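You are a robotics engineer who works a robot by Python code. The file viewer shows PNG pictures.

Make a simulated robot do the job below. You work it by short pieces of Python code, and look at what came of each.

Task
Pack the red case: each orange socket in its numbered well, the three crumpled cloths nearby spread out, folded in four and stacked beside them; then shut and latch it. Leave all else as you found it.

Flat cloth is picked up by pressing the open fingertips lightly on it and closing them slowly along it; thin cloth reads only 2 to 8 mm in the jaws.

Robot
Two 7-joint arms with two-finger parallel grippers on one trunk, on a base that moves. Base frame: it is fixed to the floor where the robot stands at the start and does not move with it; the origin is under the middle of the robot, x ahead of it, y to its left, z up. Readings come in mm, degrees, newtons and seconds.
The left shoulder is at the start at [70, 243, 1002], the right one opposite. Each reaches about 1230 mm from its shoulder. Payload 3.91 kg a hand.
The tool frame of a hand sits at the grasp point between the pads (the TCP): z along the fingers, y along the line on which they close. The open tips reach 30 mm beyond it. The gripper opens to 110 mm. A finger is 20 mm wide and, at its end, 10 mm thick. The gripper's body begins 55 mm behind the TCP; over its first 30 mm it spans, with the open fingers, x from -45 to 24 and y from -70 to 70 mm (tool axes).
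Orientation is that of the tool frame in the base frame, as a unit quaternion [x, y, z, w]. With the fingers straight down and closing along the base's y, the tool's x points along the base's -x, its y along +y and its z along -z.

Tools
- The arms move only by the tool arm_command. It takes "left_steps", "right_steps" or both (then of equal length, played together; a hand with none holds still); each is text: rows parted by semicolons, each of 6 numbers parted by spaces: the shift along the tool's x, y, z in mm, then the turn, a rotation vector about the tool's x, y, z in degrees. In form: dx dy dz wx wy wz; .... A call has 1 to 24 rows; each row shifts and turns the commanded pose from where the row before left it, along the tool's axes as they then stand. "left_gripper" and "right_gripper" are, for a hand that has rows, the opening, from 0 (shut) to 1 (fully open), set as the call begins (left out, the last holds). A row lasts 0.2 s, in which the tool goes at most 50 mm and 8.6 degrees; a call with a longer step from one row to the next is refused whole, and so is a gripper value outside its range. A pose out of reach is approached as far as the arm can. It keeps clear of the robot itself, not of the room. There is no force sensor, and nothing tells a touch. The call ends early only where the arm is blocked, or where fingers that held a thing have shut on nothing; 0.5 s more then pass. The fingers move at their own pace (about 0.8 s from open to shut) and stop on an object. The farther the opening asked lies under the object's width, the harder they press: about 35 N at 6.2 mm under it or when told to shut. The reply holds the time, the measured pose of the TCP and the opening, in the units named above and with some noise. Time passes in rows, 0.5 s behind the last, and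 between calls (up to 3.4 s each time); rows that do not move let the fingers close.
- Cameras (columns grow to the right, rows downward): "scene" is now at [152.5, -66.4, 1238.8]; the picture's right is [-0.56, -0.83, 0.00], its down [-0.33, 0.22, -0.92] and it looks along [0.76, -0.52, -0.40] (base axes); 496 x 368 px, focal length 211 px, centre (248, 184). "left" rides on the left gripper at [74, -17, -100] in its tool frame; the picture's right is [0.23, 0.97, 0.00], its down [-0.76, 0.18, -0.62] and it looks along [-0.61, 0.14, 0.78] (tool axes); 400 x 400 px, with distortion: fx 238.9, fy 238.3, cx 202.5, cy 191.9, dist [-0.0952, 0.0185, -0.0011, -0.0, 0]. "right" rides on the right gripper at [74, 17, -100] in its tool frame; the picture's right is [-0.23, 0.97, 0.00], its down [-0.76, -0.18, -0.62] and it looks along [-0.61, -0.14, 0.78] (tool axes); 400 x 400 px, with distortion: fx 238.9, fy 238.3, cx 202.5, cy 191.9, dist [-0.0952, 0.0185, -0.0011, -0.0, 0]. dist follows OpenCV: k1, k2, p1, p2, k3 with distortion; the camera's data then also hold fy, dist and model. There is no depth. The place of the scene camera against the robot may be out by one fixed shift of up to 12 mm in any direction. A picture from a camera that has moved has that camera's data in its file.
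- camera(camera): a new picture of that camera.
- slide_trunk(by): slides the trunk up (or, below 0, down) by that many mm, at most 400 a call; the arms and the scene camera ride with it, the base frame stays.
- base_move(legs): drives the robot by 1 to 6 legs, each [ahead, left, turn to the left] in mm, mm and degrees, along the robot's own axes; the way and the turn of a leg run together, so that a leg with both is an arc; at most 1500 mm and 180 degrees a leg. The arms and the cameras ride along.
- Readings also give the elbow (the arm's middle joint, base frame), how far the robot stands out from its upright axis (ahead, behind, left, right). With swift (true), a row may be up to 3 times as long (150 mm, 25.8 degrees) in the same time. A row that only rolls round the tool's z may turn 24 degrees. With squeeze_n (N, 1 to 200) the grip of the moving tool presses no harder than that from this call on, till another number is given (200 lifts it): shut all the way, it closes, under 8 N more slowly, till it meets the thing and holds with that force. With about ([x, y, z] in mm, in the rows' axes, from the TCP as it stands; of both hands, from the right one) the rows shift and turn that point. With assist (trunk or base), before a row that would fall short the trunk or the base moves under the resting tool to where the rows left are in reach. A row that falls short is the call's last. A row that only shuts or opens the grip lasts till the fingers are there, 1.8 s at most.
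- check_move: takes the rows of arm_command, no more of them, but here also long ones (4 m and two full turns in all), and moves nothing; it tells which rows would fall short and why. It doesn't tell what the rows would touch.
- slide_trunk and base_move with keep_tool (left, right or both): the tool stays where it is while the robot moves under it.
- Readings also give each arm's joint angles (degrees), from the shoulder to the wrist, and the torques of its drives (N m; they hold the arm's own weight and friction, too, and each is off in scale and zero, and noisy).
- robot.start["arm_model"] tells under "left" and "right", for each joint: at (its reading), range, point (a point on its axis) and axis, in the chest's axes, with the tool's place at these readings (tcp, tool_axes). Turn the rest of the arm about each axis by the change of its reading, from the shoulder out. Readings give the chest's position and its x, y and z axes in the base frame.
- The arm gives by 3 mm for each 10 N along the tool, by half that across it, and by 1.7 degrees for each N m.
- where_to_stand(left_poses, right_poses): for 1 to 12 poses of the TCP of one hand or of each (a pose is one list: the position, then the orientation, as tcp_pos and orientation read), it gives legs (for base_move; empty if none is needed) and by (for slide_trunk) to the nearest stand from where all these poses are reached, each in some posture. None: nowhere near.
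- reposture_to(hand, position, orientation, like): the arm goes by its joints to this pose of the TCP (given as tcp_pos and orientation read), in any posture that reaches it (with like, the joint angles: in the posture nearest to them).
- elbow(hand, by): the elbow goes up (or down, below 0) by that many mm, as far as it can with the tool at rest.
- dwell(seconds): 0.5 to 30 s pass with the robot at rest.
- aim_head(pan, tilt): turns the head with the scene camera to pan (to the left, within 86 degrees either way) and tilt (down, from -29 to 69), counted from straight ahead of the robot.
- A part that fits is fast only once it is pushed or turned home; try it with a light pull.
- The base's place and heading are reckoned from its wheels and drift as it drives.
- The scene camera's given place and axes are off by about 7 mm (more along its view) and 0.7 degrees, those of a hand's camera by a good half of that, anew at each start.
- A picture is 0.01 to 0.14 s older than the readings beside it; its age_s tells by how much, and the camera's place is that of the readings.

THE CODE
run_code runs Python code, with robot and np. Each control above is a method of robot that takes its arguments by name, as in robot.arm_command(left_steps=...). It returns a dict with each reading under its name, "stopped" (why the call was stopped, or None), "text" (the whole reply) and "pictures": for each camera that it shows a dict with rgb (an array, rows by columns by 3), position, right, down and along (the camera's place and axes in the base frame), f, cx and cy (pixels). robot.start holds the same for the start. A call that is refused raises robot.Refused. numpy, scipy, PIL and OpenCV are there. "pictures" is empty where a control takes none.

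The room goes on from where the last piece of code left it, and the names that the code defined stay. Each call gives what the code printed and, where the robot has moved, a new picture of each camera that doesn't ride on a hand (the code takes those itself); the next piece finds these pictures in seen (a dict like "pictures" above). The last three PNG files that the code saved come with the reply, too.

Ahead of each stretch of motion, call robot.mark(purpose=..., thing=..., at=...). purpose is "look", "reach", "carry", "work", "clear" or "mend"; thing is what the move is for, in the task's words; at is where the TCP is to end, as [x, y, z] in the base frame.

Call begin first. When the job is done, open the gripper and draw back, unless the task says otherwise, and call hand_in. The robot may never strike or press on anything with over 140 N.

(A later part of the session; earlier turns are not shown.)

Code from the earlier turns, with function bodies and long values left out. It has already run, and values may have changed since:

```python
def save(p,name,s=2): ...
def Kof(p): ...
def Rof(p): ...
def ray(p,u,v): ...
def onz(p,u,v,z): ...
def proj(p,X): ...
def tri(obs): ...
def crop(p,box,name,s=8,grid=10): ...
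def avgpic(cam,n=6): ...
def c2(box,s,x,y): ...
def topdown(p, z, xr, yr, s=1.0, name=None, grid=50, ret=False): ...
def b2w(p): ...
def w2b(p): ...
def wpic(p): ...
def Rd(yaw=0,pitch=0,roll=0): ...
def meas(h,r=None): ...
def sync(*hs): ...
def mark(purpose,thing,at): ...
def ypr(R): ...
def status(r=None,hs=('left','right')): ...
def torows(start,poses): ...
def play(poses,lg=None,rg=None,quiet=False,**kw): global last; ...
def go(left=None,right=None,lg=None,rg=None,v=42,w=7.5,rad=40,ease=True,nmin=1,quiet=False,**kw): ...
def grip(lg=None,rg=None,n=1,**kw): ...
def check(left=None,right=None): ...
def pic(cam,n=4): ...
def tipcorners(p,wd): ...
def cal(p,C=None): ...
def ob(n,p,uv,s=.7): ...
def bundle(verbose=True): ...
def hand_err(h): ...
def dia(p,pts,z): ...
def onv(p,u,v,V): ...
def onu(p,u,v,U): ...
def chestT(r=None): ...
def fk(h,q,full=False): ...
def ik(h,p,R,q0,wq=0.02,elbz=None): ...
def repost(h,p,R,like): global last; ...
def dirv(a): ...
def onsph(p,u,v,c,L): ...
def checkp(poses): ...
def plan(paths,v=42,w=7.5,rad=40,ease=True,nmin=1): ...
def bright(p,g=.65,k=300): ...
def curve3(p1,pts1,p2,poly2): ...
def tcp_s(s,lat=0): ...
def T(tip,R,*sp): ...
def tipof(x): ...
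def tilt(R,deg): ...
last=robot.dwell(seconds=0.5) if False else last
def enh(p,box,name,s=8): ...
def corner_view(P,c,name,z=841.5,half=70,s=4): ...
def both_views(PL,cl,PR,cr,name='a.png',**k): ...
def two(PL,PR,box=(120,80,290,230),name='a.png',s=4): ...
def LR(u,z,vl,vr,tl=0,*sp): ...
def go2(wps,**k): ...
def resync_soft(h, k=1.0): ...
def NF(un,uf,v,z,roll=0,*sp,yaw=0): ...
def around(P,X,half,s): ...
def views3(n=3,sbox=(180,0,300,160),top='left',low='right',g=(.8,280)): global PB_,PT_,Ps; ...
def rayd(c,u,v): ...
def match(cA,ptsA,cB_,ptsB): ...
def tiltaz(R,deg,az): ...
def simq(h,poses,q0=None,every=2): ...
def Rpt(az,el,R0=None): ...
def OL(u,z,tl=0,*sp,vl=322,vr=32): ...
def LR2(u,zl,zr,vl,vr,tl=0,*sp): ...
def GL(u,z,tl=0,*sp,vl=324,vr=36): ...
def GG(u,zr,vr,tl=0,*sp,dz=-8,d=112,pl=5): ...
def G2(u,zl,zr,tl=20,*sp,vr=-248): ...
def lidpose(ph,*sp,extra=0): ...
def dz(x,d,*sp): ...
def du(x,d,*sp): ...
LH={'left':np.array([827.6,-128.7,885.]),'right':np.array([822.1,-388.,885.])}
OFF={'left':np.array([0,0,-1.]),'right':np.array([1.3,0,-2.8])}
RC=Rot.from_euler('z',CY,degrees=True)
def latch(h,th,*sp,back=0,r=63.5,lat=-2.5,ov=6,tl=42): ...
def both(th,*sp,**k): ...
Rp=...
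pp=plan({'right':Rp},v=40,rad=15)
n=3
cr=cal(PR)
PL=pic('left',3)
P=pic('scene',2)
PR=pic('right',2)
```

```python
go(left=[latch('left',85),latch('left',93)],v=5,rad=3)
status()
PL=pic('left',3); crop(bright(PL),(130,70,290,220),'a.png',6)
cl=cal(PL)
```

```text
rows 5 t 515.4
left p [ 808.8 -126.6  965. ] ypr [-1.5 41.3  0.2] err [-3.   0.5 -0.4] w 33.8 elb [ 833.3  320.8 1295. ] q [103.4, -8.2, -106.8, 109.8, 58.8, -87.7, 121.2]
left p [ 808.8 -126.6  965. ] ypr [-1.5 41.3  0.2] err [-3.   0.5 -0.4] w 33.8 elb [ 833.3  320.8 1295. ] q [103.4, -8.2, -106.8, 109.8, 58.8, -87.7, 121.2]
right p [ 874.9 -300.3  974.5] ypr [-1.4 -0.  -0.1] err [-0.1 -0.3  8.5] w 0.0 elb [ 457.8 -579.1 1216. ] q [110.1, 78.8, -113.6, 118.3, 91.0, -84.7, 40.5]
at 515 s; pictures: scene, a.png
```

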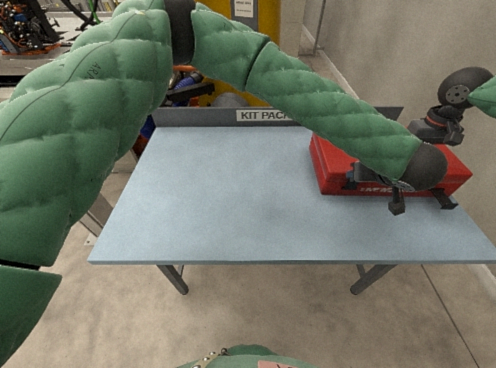

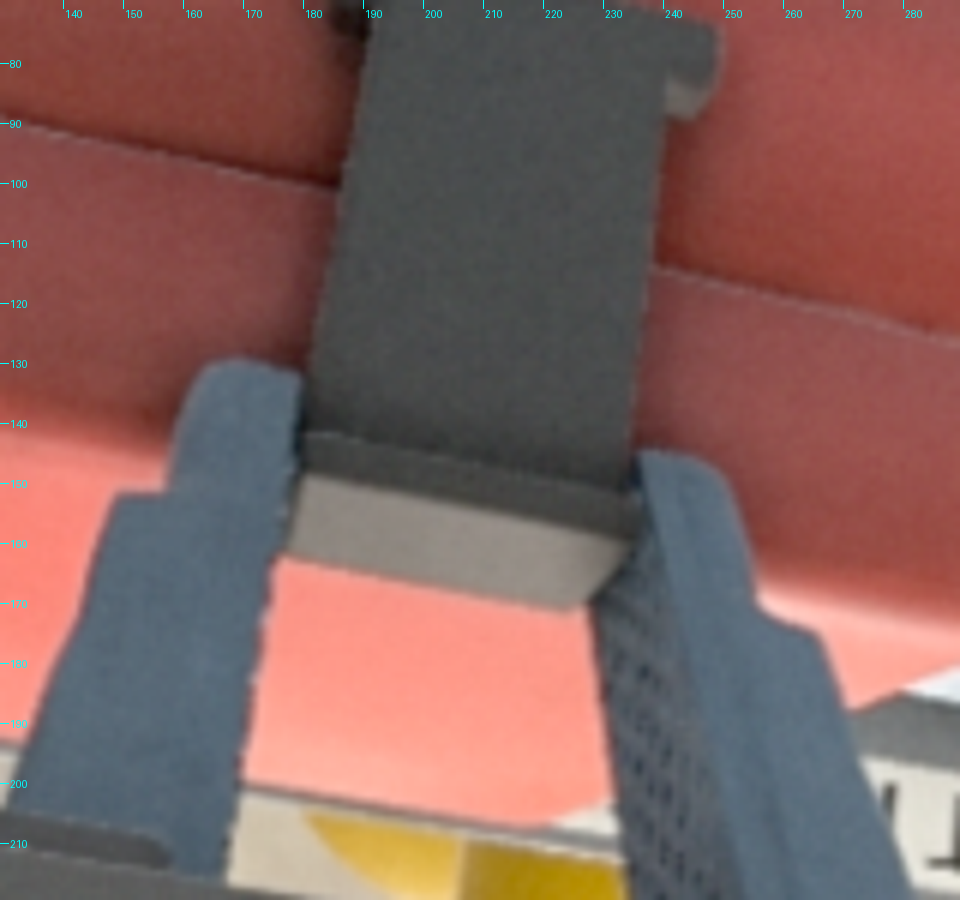

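```python
PL=pic('left',5); cl=cal(PL); crop(bright(PL),(165,55,265,180),'a.png',9)
def side(c,pts,V): return [np.round(onv(c,*q,V)[[0,2]],1) for q in pts]
vc=-126.6
print('+v side arm edge',side(cl,[(240.3,85),(238,112),(235,146)],vc+16.7))
print('plate',side(cl,[(236.3,150.7),(235.6,159),(225.5,171.5)],vc+16.7))
print('block',side(cl,[(249,74),(249,83),(245,89)],vc+22.5))
# widths tell the depth without assuming v
def depth(c,a,b,W=33.4):
    best=min(((abs(np.linalg.norm(onu(c,*a,u)-onu(c,*b,u))-W),u) for u in np.arange(800,850,.1)));u=best[1]; return np.round((onu(c,*a,u)+onu(c,*b,u))/2,1)
print(depth(cl,(190.8,75),(240.3,85)),depth(cl,(186,102),(238,112)),depth(cl,(181.3,135),(235,146)))
```

```text
+v side arm edge [array([825.4, 892.7]), array([822.2, 914.9]), array([818.7, 939.6])]
plate [array([814. , 944.2]), array([813.1, 949.5]), array([836.3, 951.2])]
block [array([828.1, 880.3]), array([825.4, 889.6]), array([834.5, 888.4])]
[ 824.2 -126.9  894.1] [ 822.  -126.6  915.5] [ 822.1 -125.8  938.1]
at 515 s; pictures: a.png
```

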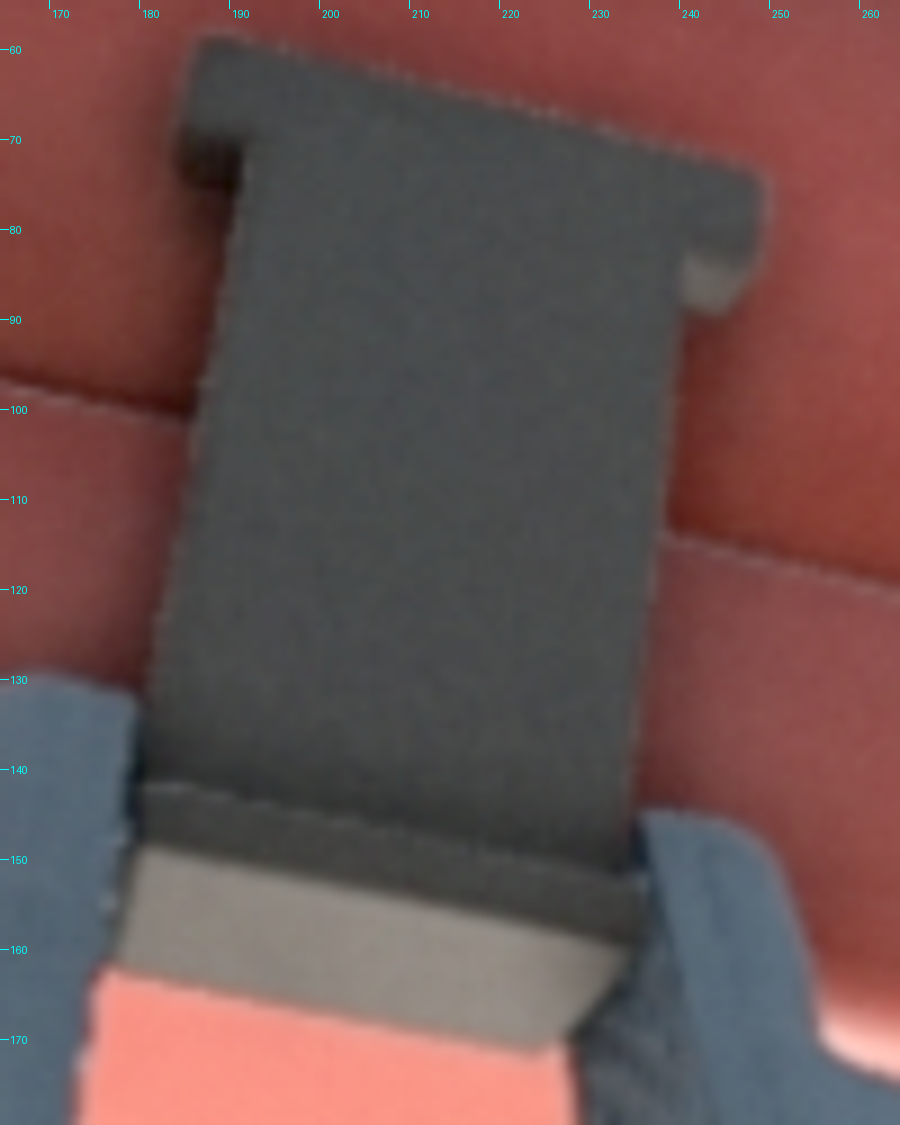

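```python
go(left=[latch('left',89)],lg=48,squeeze_n=200,ease=False,nmin=2,quiet=True)
RP=RC*tilt(Rd(0),55)
go(left=[latch('left',88,back=16),T((800,-126.6,938),RP)],v=14,rad=6)
PL=pic('left',4); cl=cal(PL); crop(bright(PL),(140,70,280,220),'a.png',7)
P=pic('scene',2); crop(bright(P),(290,100,496,230),'b.png',4)
```

```text
rows 5 t 517.6
left p [ 774.8 -126.7  955.5] ypr [-1.3 54.7  0. ] err [-0.6 -0.6  0.3] w 48.0 elb [ 817.4  273.4 1307. ] q [105.4, -13.5, -111.5, 113.6, 49.8, -95.6, 131.4]
at 518 s; pictures: scene, a.png, b.png
```

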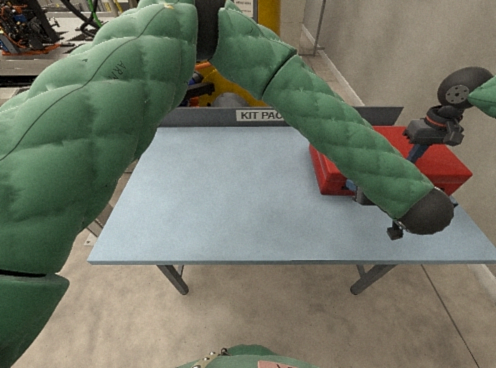

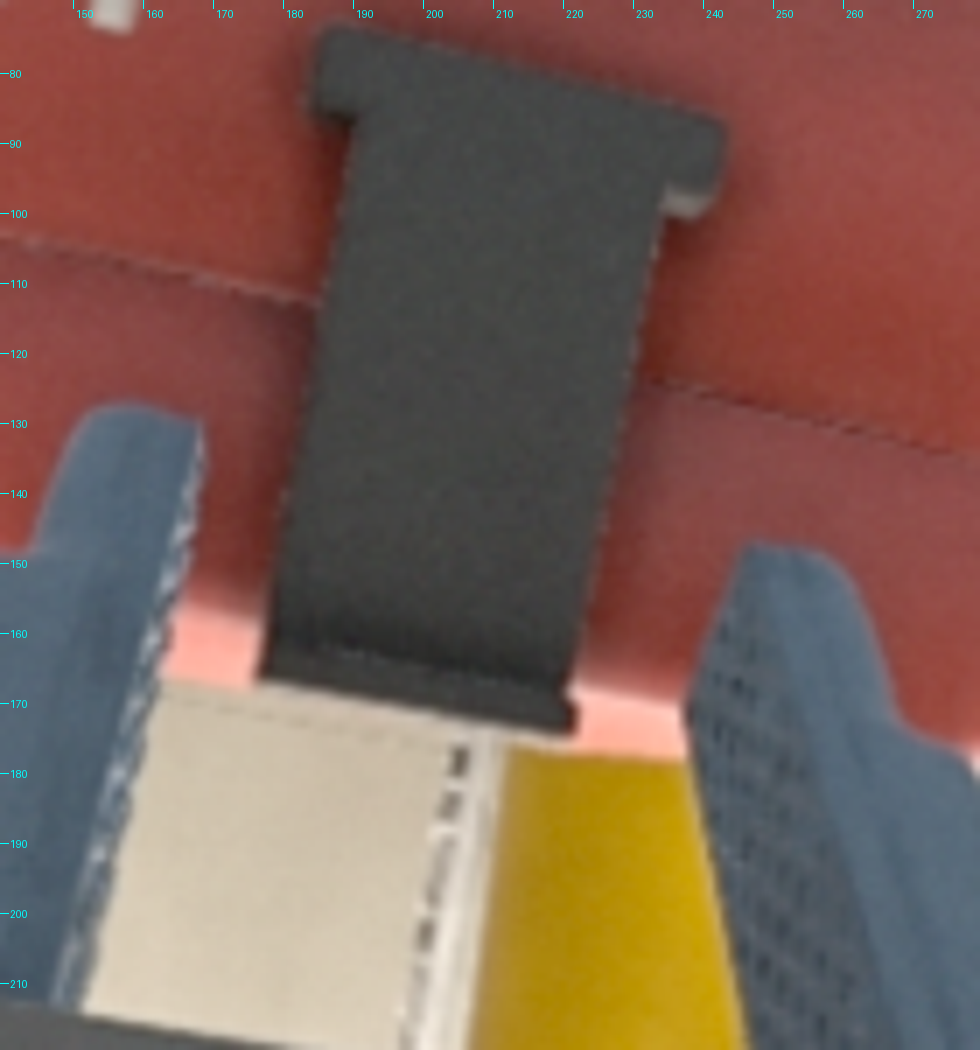

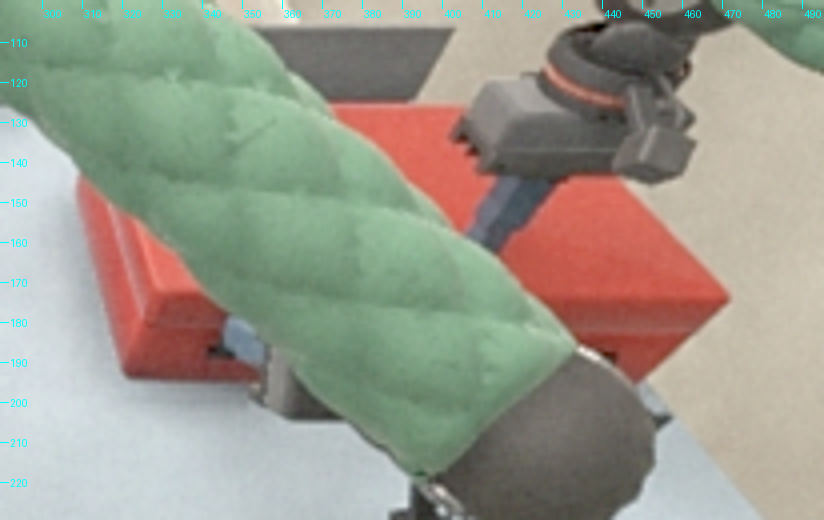

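```python
print('arm',depth(cl,(190,87),(234.8,97.5)),depth(cl,(185.3,113),(230,123)),depth(cl,(179,148),(223.6,156.5)))
print('tab',depth(cl,(176.2,166),(222.2,174)),'block',depth(cl,(185,75),(243.3,88),45))
g=PL['rgb'].astype(float); red=g[...,0]-g[...,1]
from scipy.ndimage import map_coordinates
def edges(img,p0,p1,n=400):
    t=np.linspace(0,1,n); x=p0[0]+(p1[0]-p0[0])*t; y=p0[1]+(p1[1]-p0[1])*t
    s=map_coordinates(img,[y,x],order=1); out=[]
    mid=np.median(s[n//2-40:n//2+40])
    for rng,ref in ((range(n//2,0,-1),None),(range(n//2,n-1),None)):
        idx=list(rng); outv=np.median(s[idx[-25:]]); th=(mid+outv)/2
        k=next(i for i in idx if s[i]>th); out.append((x[k]+.5,y[k]+.5))
    return out
for p0,p1 in (((183,90),(239,103)),((180,103),(237,116)),((177,121),(234,133)),((175,135),(232,146)),((173,147),(229,157))):
    a,b=edges(red,p0,p1); print(np.round(a,1),np.round(b,1),depth(cl,a,b))
```

```text
arm [ 822.6 -126.8  892.9] [ 823.6 -126.6  911.8] [ 824.8 -126.4  937. ]
tab [ 819.4 -125.9  950.3] block [ 828.7 -126.3  882.3]
[189.8  92. ] [234.4 102.3] [ 823.3 -126.2  896.2]
[187.4 105.1] [231.9 115.2] [ 823.8 -126.2  905.8]
[183.9 122.9] [228.8 132.3] [ 823.3 -126.2  918.9]
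[181.4 136.6] [226.1 145.3] [ 824.4 -126.2  928.6]
[179.3 148.5] [224.  156.5] [ 824.4 -126.1  937.2]
at 518 s; pictures: none, as the robot has not moved
```

```python
mark('work','left latch of the red case',T((823,-126.3,924),RP)[0])
go(left=[T((806,-126.3,926),RP)],lg=0,squeeze_n=200,ease=False,nmin=3,quiet=True)
go(left=[T((816,-126.3,924),RP,6),T((823,-126.3,924),RP,3)],rad=2,ease=False)
status()
PL=pic('left',4); cl=cal(PL); crop(bright(PL),(140,70,280,220),'a.png',7)
```

```text
rows 5 t 520.0
left p [ 793.  -126.4  941.5] ypr [-1.5 54.4  0.2] err [-5.4 -0.6  0.3] w 0.0 elb [ 820.9  277.  1300. ] q [104.7, -13.1, -113.1, 112.0, 48.7, -93.4, 130.5]
left p [ 793.  -126.4  941.5] ypr [-1.5 54.4  0.2] err [-5.4 -0.6  0.3] w 0.0 elb [ 820.9  277.  1300. ] q [104.7, -13.1, -113.1, 112.0, 48.7, -93.4, 130.5]
right p [ 874.9 -300.3  974.4] ypr [-1.3  0.1 -0. ] err [-0.1 -0.3  8.4] w 0.0 elb [ 457.8 -579.1 1217. ] q [110.1, 78.7, -113.7, 118.3, 91.0, -84.5, 40.5]
at 520 s; pictures: scene, a.png
```

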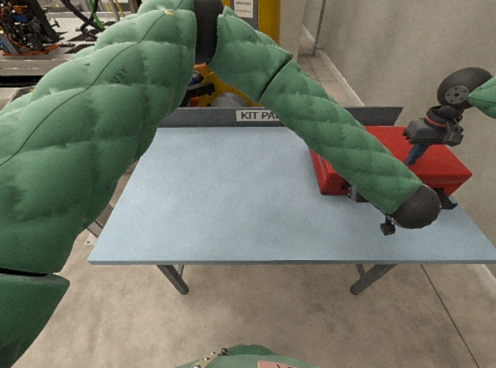

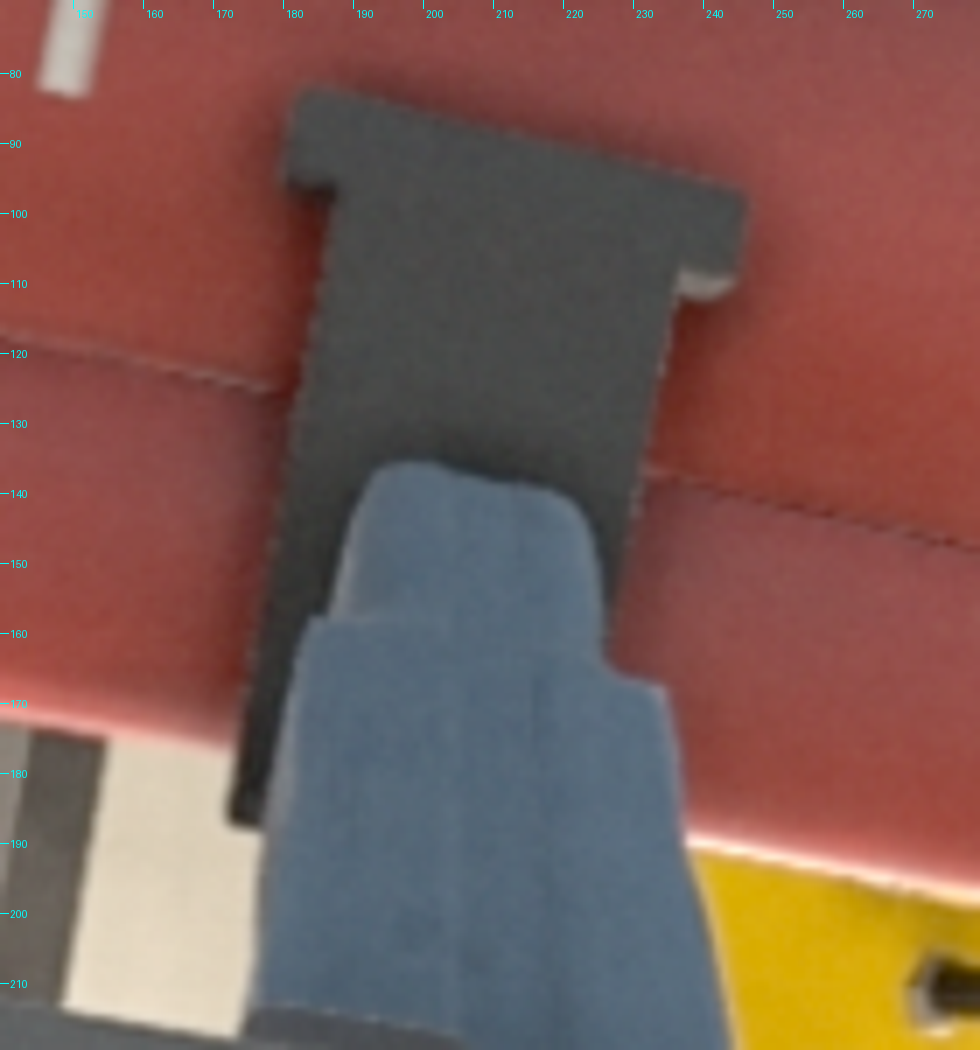

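```python
RH=Rd(-35,12)
LH['right']=np.array([820.0,-385.3,885.])
def latchR(th,*sp,**k): return latch('right',th,*sp,r=61.6,**k)
Lp=[T((798,-126.3,930),RP,14),T((795,-135,985),RC*tilt(Rd(0),38)),T((850,-190,1000),Rd(-25,18)),T((878,-228,965),RH,22),T((878,-228,948),RH,9)]
Rp=[T((875,-300,975),Rd(-1),14),T((830,-345,1000),tilt(Rd(-1),12)),T((755,-380,960),tilt(Rd(-1),34)),latchR(0,22,back=48),latchR(0,9,back=34)]
pp=plan({'left':Lp,'right':Rp},v=40,rad=15); print(len(pp['left'])); checkp(pp)
simq('left',pp['left'],last['left_joint angles'],3)
print([round(np.linalg.norm(a[0]-b[0])) for a,b in zip(pp['left'],pp['right'])])
```

```text
15
every row is in reach
0 [ 104.  -13. -114.  111.   48.  -93.  130.] 0.0 0.0 [ 820.  273. 1299.]
3 [ 105.  -12. -109.  112.   54.  -92.  127.] 0.0 0.0 [ 822.  285. 1305.]
6 [ 103.   -7. -100.  106.   69.  -84.  106.] 0.0 0.0 [ 834.  329. 1296.]
9 [ 99.  -7. -95.  94.  81. -79.  77.] 0.0 0.0 [ 841.  330. 1261.]
12 [ 95. -10. -96.  85.  85. -78.  61.] 0.0 0.0 [ 838.  297. 1226.]
14 [ 94. -10. -96.  85.  84. -77.  61.] 0.0 0.0 [ 838.  296. 1219.]
[195, 201, 207, 209, 213, 211, 205, 206, 214, 223, 226, 230, 231, 228, 226]
at 520 s; pictures: scene
```

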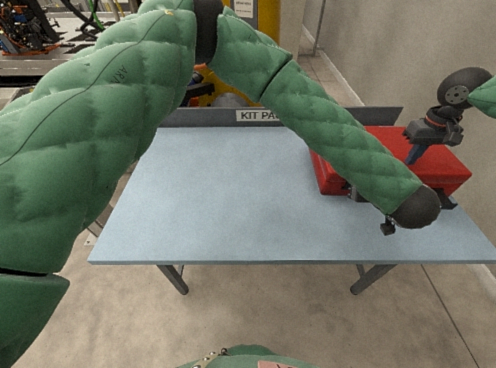

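```python
Lp2=Lp+[T((878,-228,938.5),RH,4)]; Rp2=Rp+[latchR(0,9,back=26)]
pp=plan({'left':Lp2,'right':Rp2},v=40,rad=15)
n=4
mark('clear','left latch of the red case',Lp[1][0])
play({h:pp[h][:n] for h in pp},quiet=True)
mark('reach','right latch of the red case',latchR(0)[0])
play({h:pp[h][n:] for h in pp},rg=50)
PR=pic('right',3); crop(bright(PR),(100,50,300,220),'b.png',5)
PL=pic('left',2); crop(bright(PL),(0,0,400,260),'a.png',3,20)
```

```text
rows 14 t 525.8
left p [ 872.4 -225.5  976.2] ypr [-34.8  12.2   0.1] err [-0.5 -1.1  8.4] w 0.0 elb [ 838.8  300.  1228. ] q [95.5, -10.3, -96.9, 85.7, 84.8, -76.5, 62.0]
right p [ 724.7 -382.8  919.9] ypr [-1.7 41.6  0.2] err [-2.   0.2  2.5] w 49.6 elb [ 125.7 -551.4 1076. ] q [113.2, 117.6, -122.8, 139.0, 52.2, -53.5, 33.7]
at 526 s; pictures: scene, b.png, a.png
```

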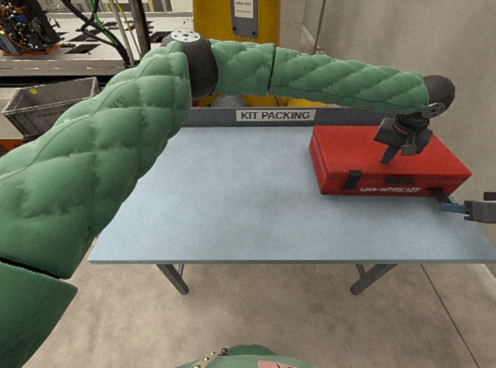

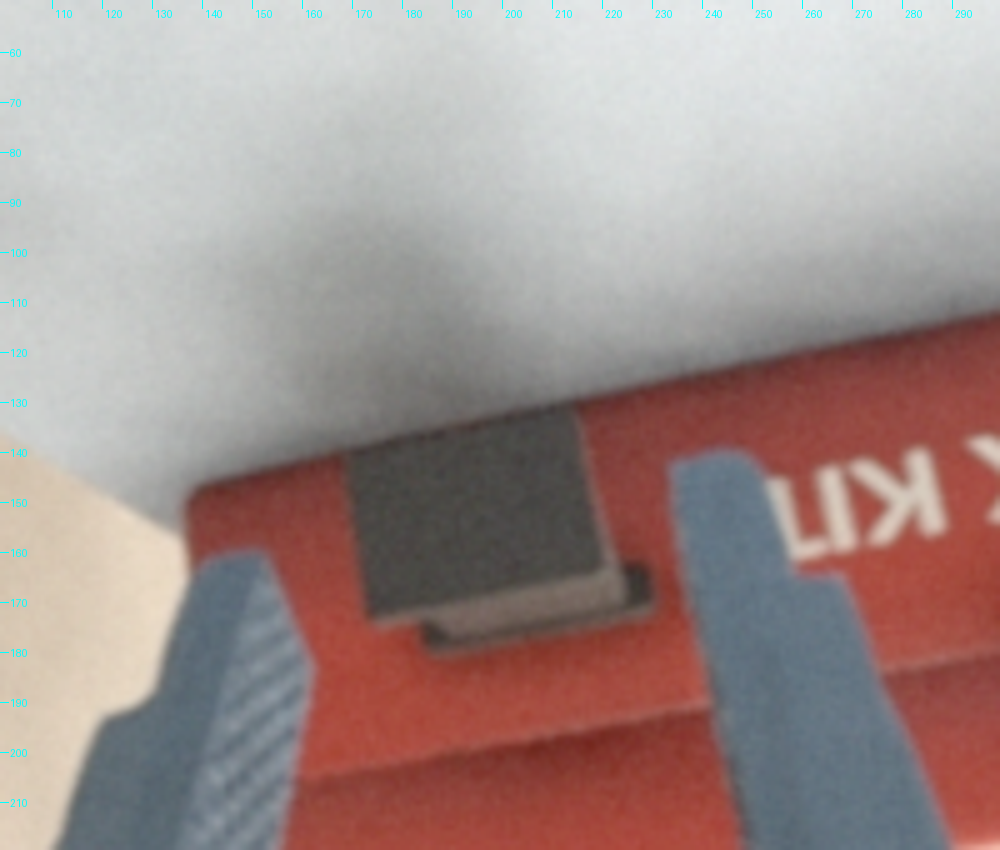

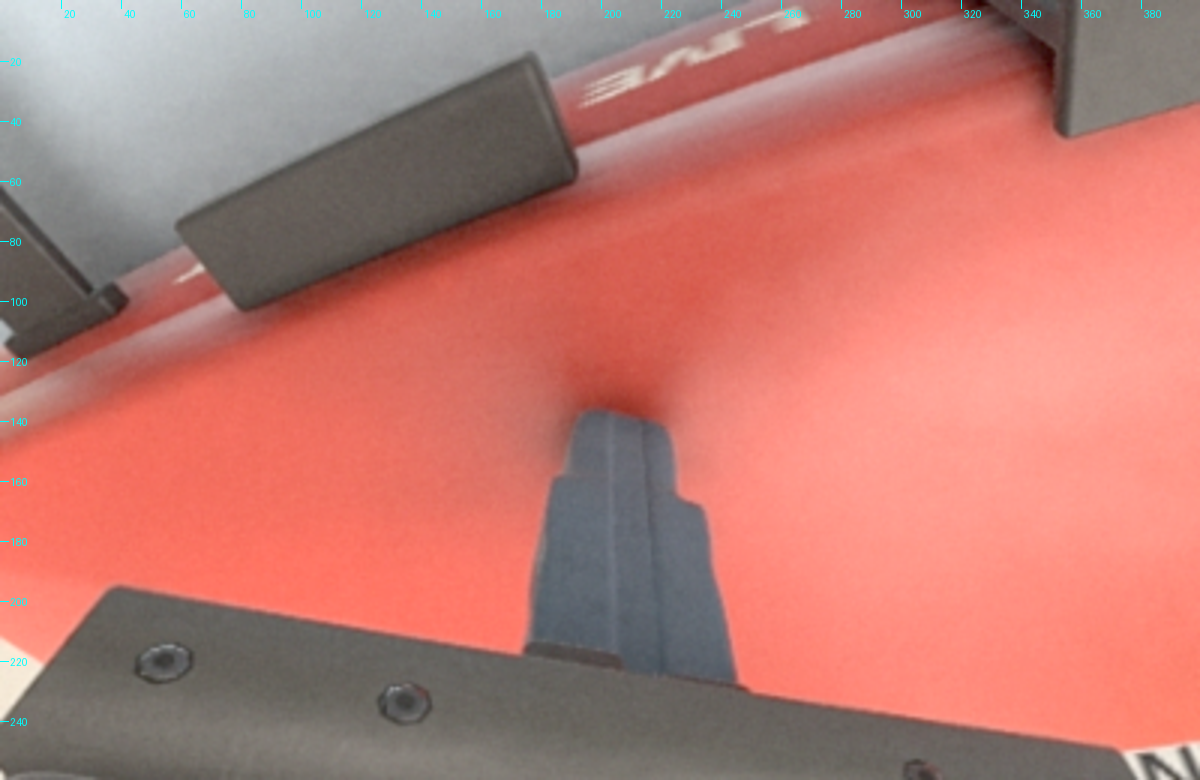

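```python
cr=cal(PR)
for u in (755,756.5): print('R',u,[np.round(onu(cr,*q,u),1) for q in [(169,140),(215,130),(173,172.3),(222,162.5)]])
print('block',[np.round(onu(cr,*q,819),1) for q in [(228.7,162),(230,170.5),(184,178.5)]])
vc=np.mean([onu(cr,*q,756)[1] for q in [(169,140),(215,130),(173,172.3),(222,162.5)]]); print(vc)
LH['right']=np.array([819.5,vc-1.3,885.]); OFF['right']=np.array([1.9,0,-2.4])
go(right=[latchR(0,14)],quiet=True,rg=48)
mark('work','right latch of the red case',latchR(90)[0])
grip(rg=0,squeeze_n=15)
assert 31<last['right_gripper_width']<36
go(right=[latchR(th) for th in (13,26,39,52,65,77)]+[latchR(89.5,5)],v=10,rad=5)
status()
PR=pic('right',3); crop(bright(PR),(120,60,280,220),'b.png',6)
PL=pic('left',2); crop(bright(PL),(0,20,200,180),'a.png',5)
```

```text
R 755 [array([ 755. , -400.4,  873.4]), array([ 755. , -367.7,  873.8]), array([ 755. , -400.7,  896.9]), array([ 755. , -367. ,  897.1])]
R 756.5 [array([ 756.5, -400.8,  872.8]), array([ 756.5, -367.8,  873.2]), array([ 756.5, -401.2,  896.5]), array([ 756.5, -367.1,  896.7])]
block [array([ 819. , -364.8,  880. ]), array([ 819. , -365. ,  888.2]), array([ 819. , -409.1,  887. ])]
-384.1159667118595
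rows 1 t 528.3
right p [ 741.4 -384.9  901.5] ypr [-1.5 42.  -0. ] err [-2.3 -1.1  3.6] w 33.8 elb [ 144.9 -559.8 1079. ] q [114.1, 115.3, -126.3, 136.9, 49.3, -51.3, 35.6]
rows 12 t 531.1
right p [ 800.3 -386.3  964.5] ypr [-1.5 41.5 -0. ] err [-2.  -1.3  2.5] w 33.8 elb [ 212.5 -583.2 1109. ] q [115.9, 107.4, -120.4, 133.5, 56.7, -56.0, 37.1]
left p [ 872.2 -225.4  976.2] ypr [-34.8  12.2   0.1] err [-0.7 -1.   8.4] w 0.0 elb [ 838.9  301.  1229. ] q [95.5, -10.2, -96.9, 85.9, 84.8, -76.5, 62.1]
right p [ 800.3 -386.3  964.5] ypr [-1.5 41.5 -0. ] err [-2.  -1.3  2.5] w 33.8 elb [ 212.5 -583.2 1109. ] q [115.9, 107.4, -120.4, 133.5, 56.7, -56.0, 37.1]
at 531 s; pictures: scene, b.png, a.png
```

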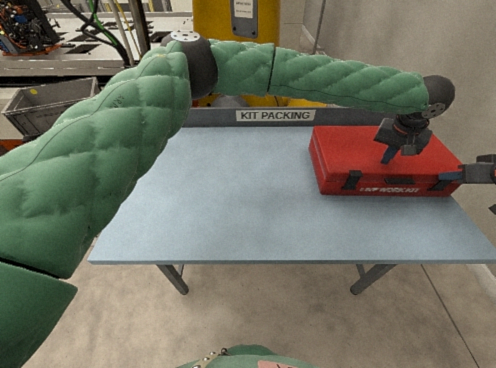

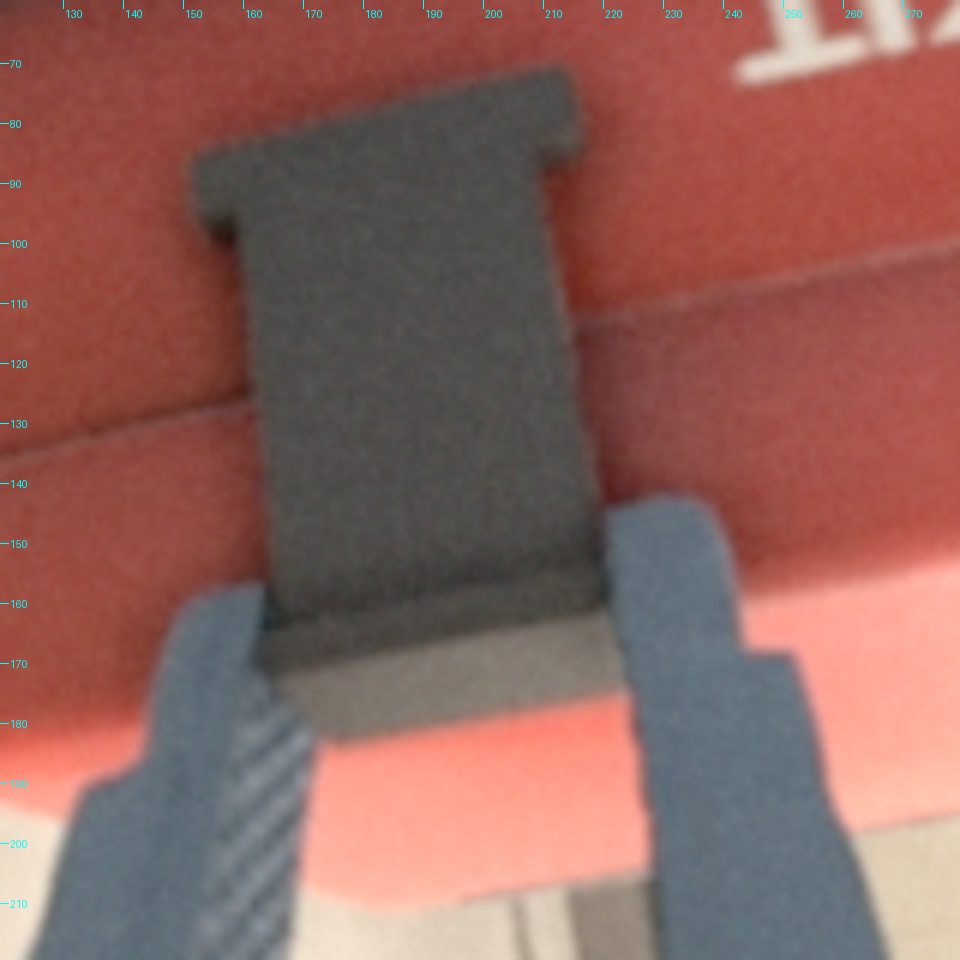

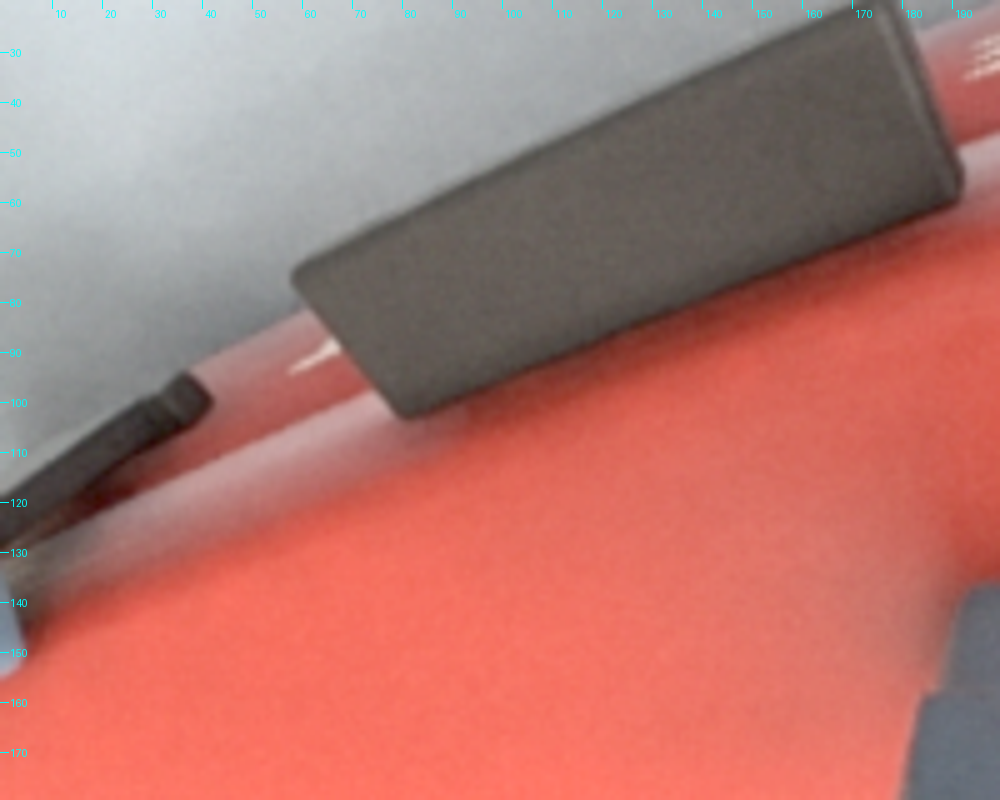

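```python
go(right=[latchR(89)],rg=48,squeeze_n=200,ease=False,nmin=2,quiet=True)
VRL=-384.4
go(right=[latchR(88,back=16),T((796,VRL,932),RP)],v=14,rad=6,quiet=True)
PR=pic('right',3); cr=cal(PR); crop(bright(PR),(130,70,270,220),'a.png',6)
go(right=[T((801,VRL,923),RP)],rg=0,squeeze_n=200,ease=False,nmin=3,quiet=True)
go(right=[T((811,VRL,921.6),RP,6),T((818.5,VRL,921.6),RP,3)],rad=2,ease=False)
status()
PR=pic('right',3); crop(bright(PR),(130,70,270,220),'b.png',6)
PL=pic('left',2); crop(bright(PL),(0,60,120,180),'c.png',7)
```

```text
rows 5 t 536.2
right p [ 786.7 -383.6  942.4] ypr [-1.5 54.5  0.2] err [-7.2  0.2  3.6] w 0.0 elb [ 167.1 -567.6 1083. ] q [115.5, 112.8, -126.4, 135.8, 39.4, -42.6, 44.2]
left p [ 872.2 -225.4  976.2] ypr [-34.8  12.3   0.2] err [-0.7 -1.   8.4] w 0.0 elb [ 838.8  300.  1227. ] q [95.5, -10.3, -96.9, 85.6, 84.8, -76.5, 62.0]
right p [ 786.7 -383.6  942.4] ypr [-1.5 54.5  0.2] err [-7.2  0.2  3.6] w 0.0 elb [ 167.1 -567.6 1083. ] q [115.5, 112.8, -126.4, 135.8, 39.4, -42.6, 44.2]
at 536 s; pictures: scene, a.png, b.png, c.png
```

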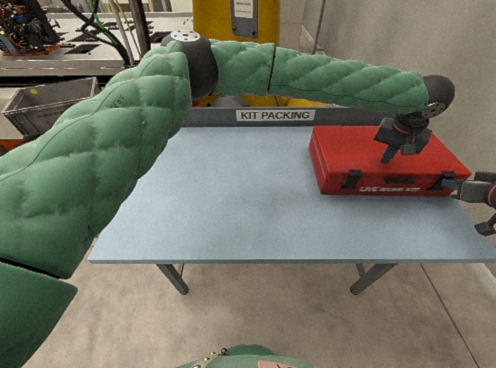

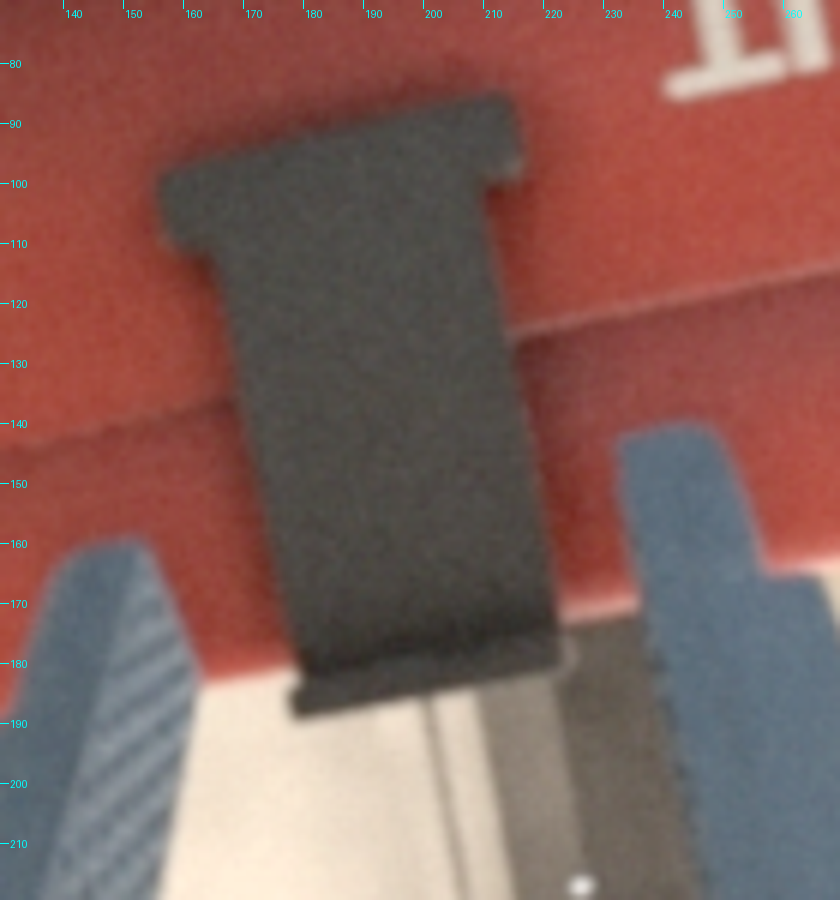

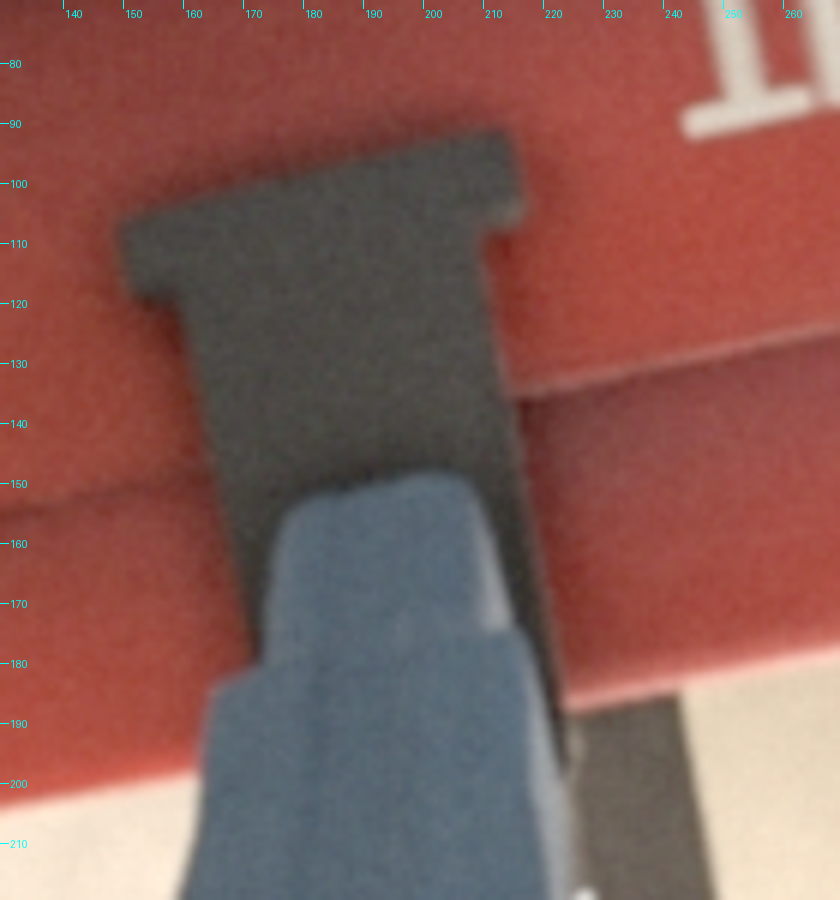

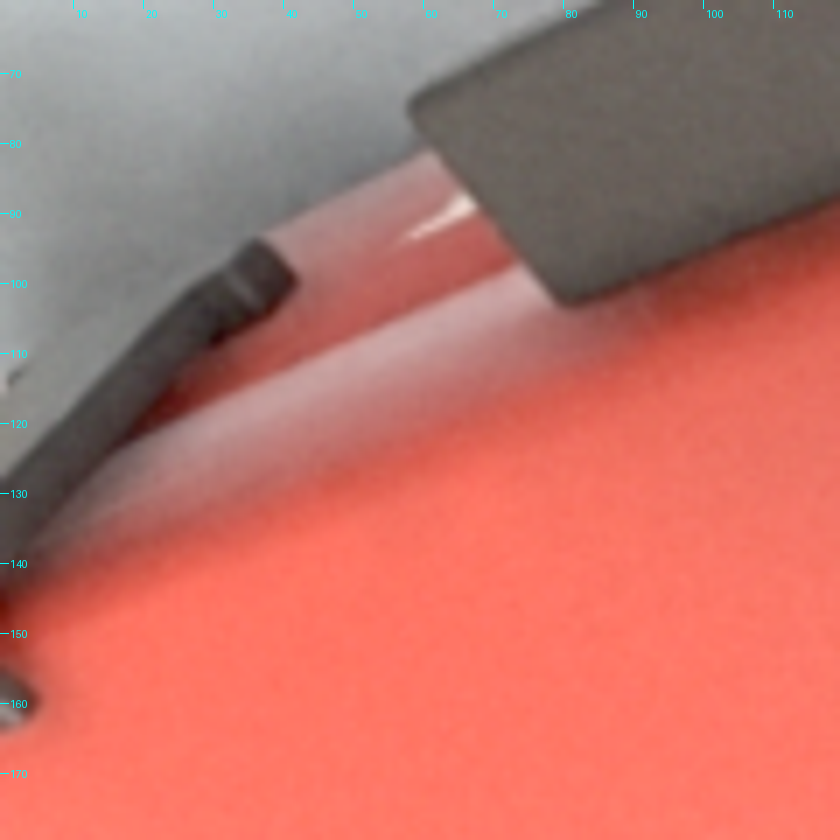

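```python
Lp=[T((878,-228,975),RH,14),T((850,-170,1040),Rd(-35,10)),T((800,-60,1080),Rd(-35,8))]
Rp=[T((790,VRL,930),RP,14),T((775,-384,1000),RC*tilt(Rd(0),30)),T((775,-380,1075),RC*tilt(Rd(0),8))]
pp=plan({'left':Lp,'right':Rp},v=40,rad=20); print(len(pp['left'])); checkp(pp)
mark('clear','red case',Rp[-1][0])
play({h:pp[h][:2] for h in pp},quiet=True)
play({h:pp[h][2:] for h in pp},lg=110,rg=110)
P=pic('scene',4); crop(bright(P),(295,105,490,215),'a.png',7)
PL=pic('left',4);PR=pic('right',4); crop(bright(PL),(0,0,400,260),'b.png',3,20); crop(bright(PR),(0,0,400,260),'c.png',3,20)
```

```text
11
every row is in reach
rows 9 t 540.6
left p [ 797.3  -58.3 1108.9] ypr [-35.1   7.7   0. ] err [ 0.8 -0.7 -0.8] w 110.0 elb [ 840.1  458.  1308. ] q [103.4, 6.6, -88.5, 109.6, 95.9, -85.2, 67.9]
right p [ 769.6 -379.3 1106.8] ypr [-1.4  8.   0.2] err [-1.2  0.6  2.1] w 109.7 elb [ 306.4 -597.8 1171. ] q [112.7, 95.9, -96.0, 126.5, 93.4, -97.6, 32.7]
at 541 s; pictures: scene, a.png, b.png, c.png
```

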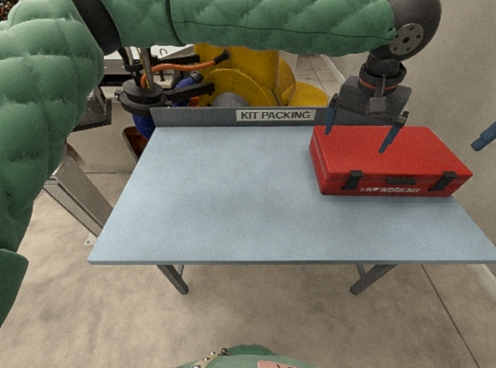

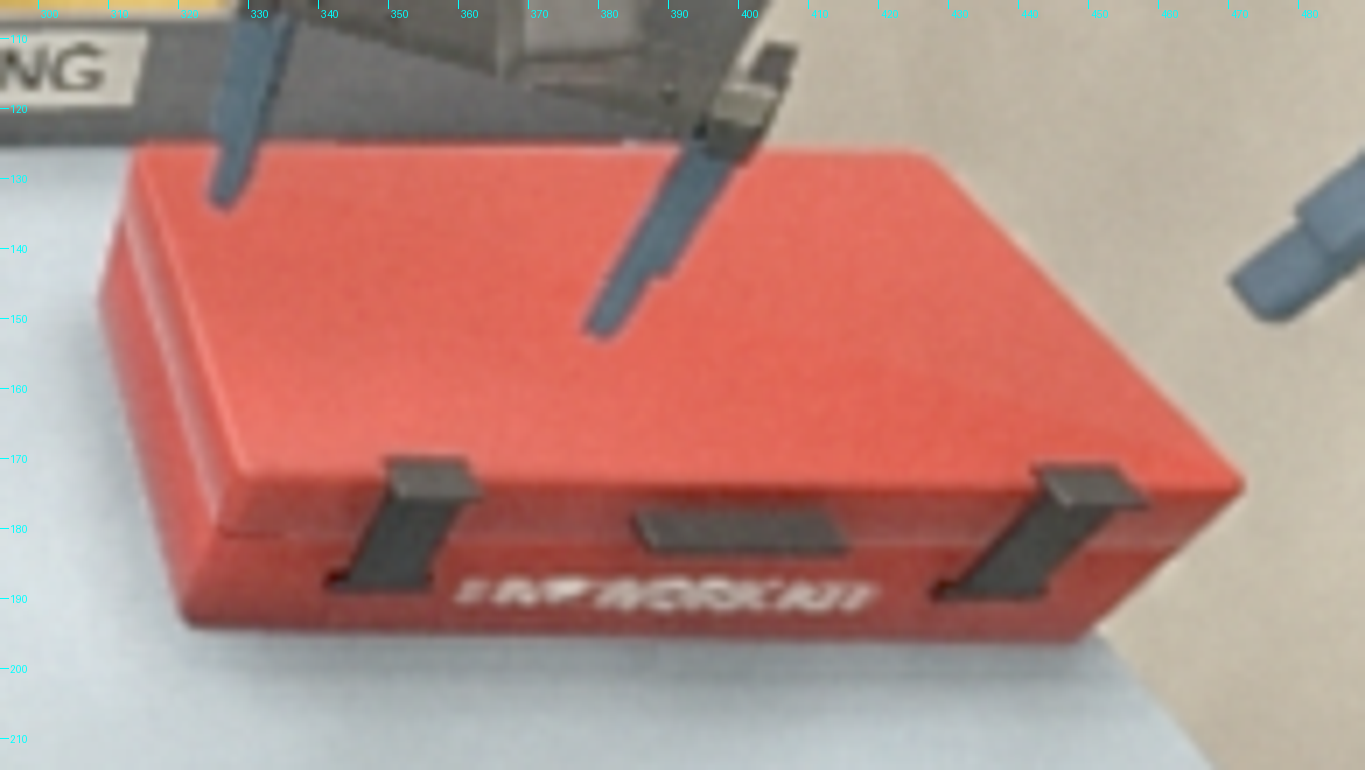

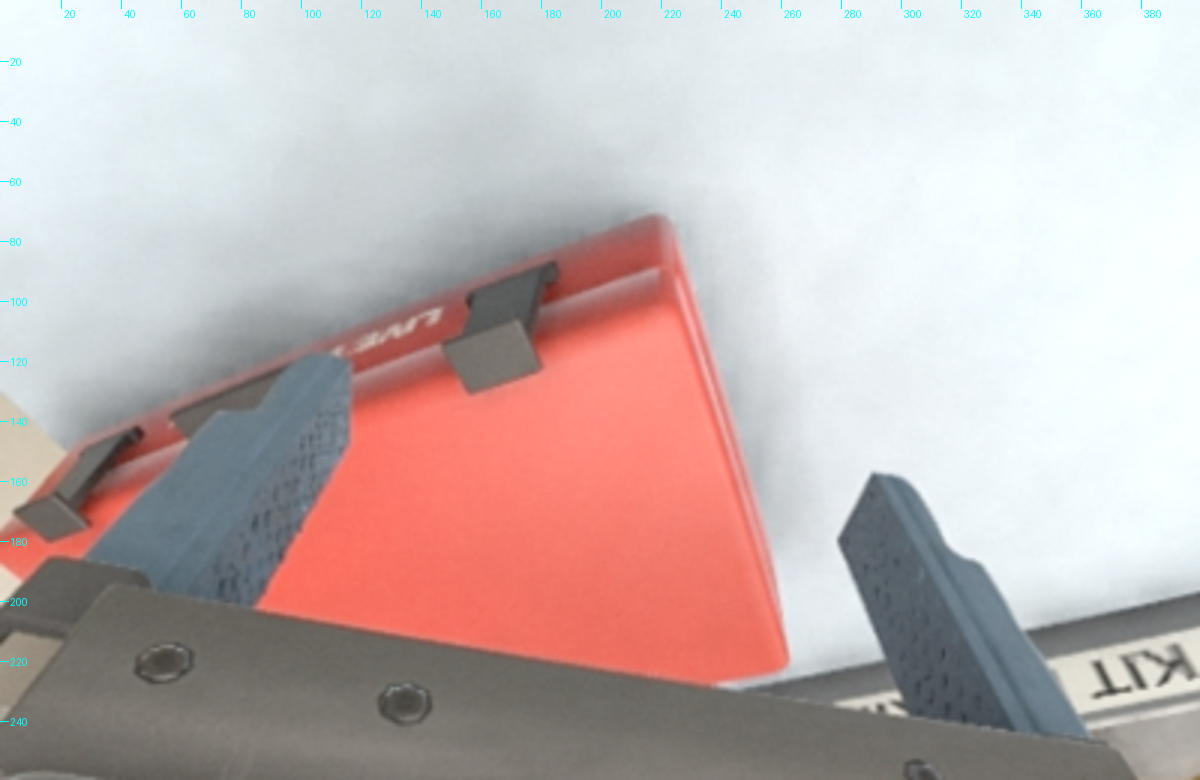

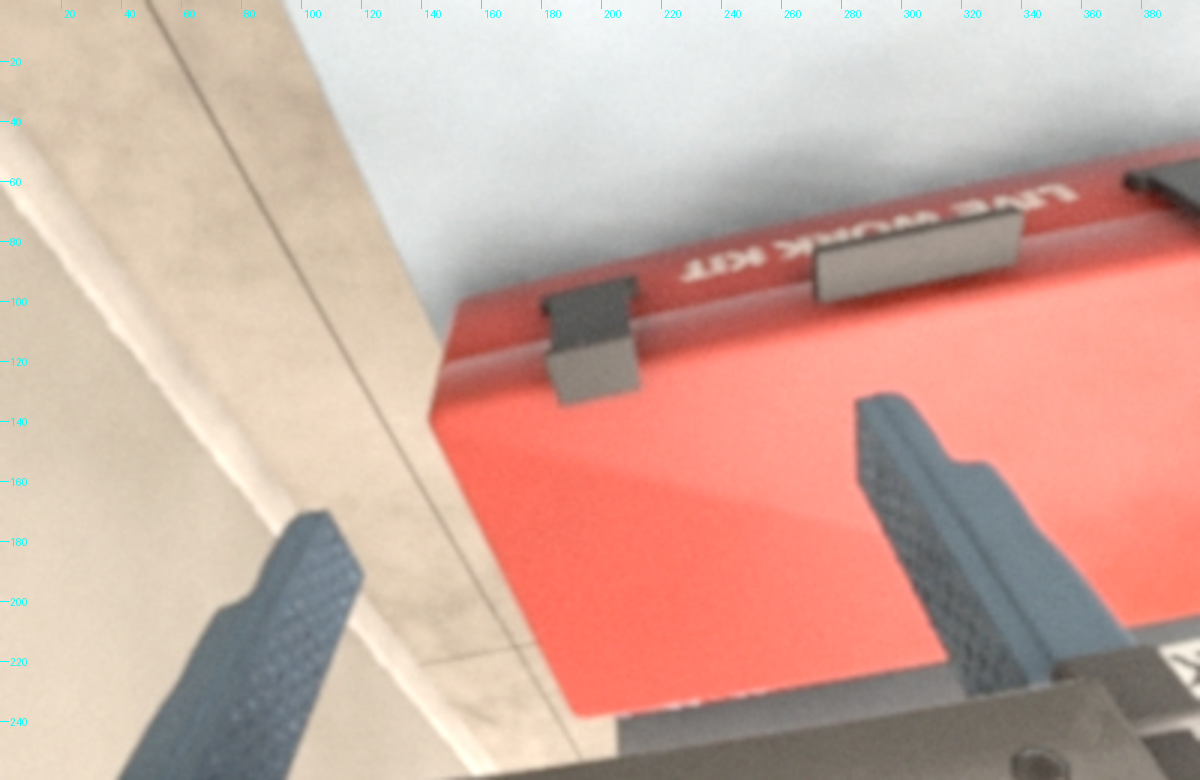

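```python
from PIL import Image
for c in ["scene","left","right"]:
    r = robot.camera(camera=c)
    im = Image.fromarray(np.asarray(r["pictures"][c]["rgb"]).astype(np.uint8))
    im = im.resize((im.width*2, im.height*2), Image.LANCZOS)
    im.save(f"final_{c}.png")
print(r["text"][:1500])
```

```text
taken
at 541 s; pictures: final_scene.png, final_left.png, final_right.png
```

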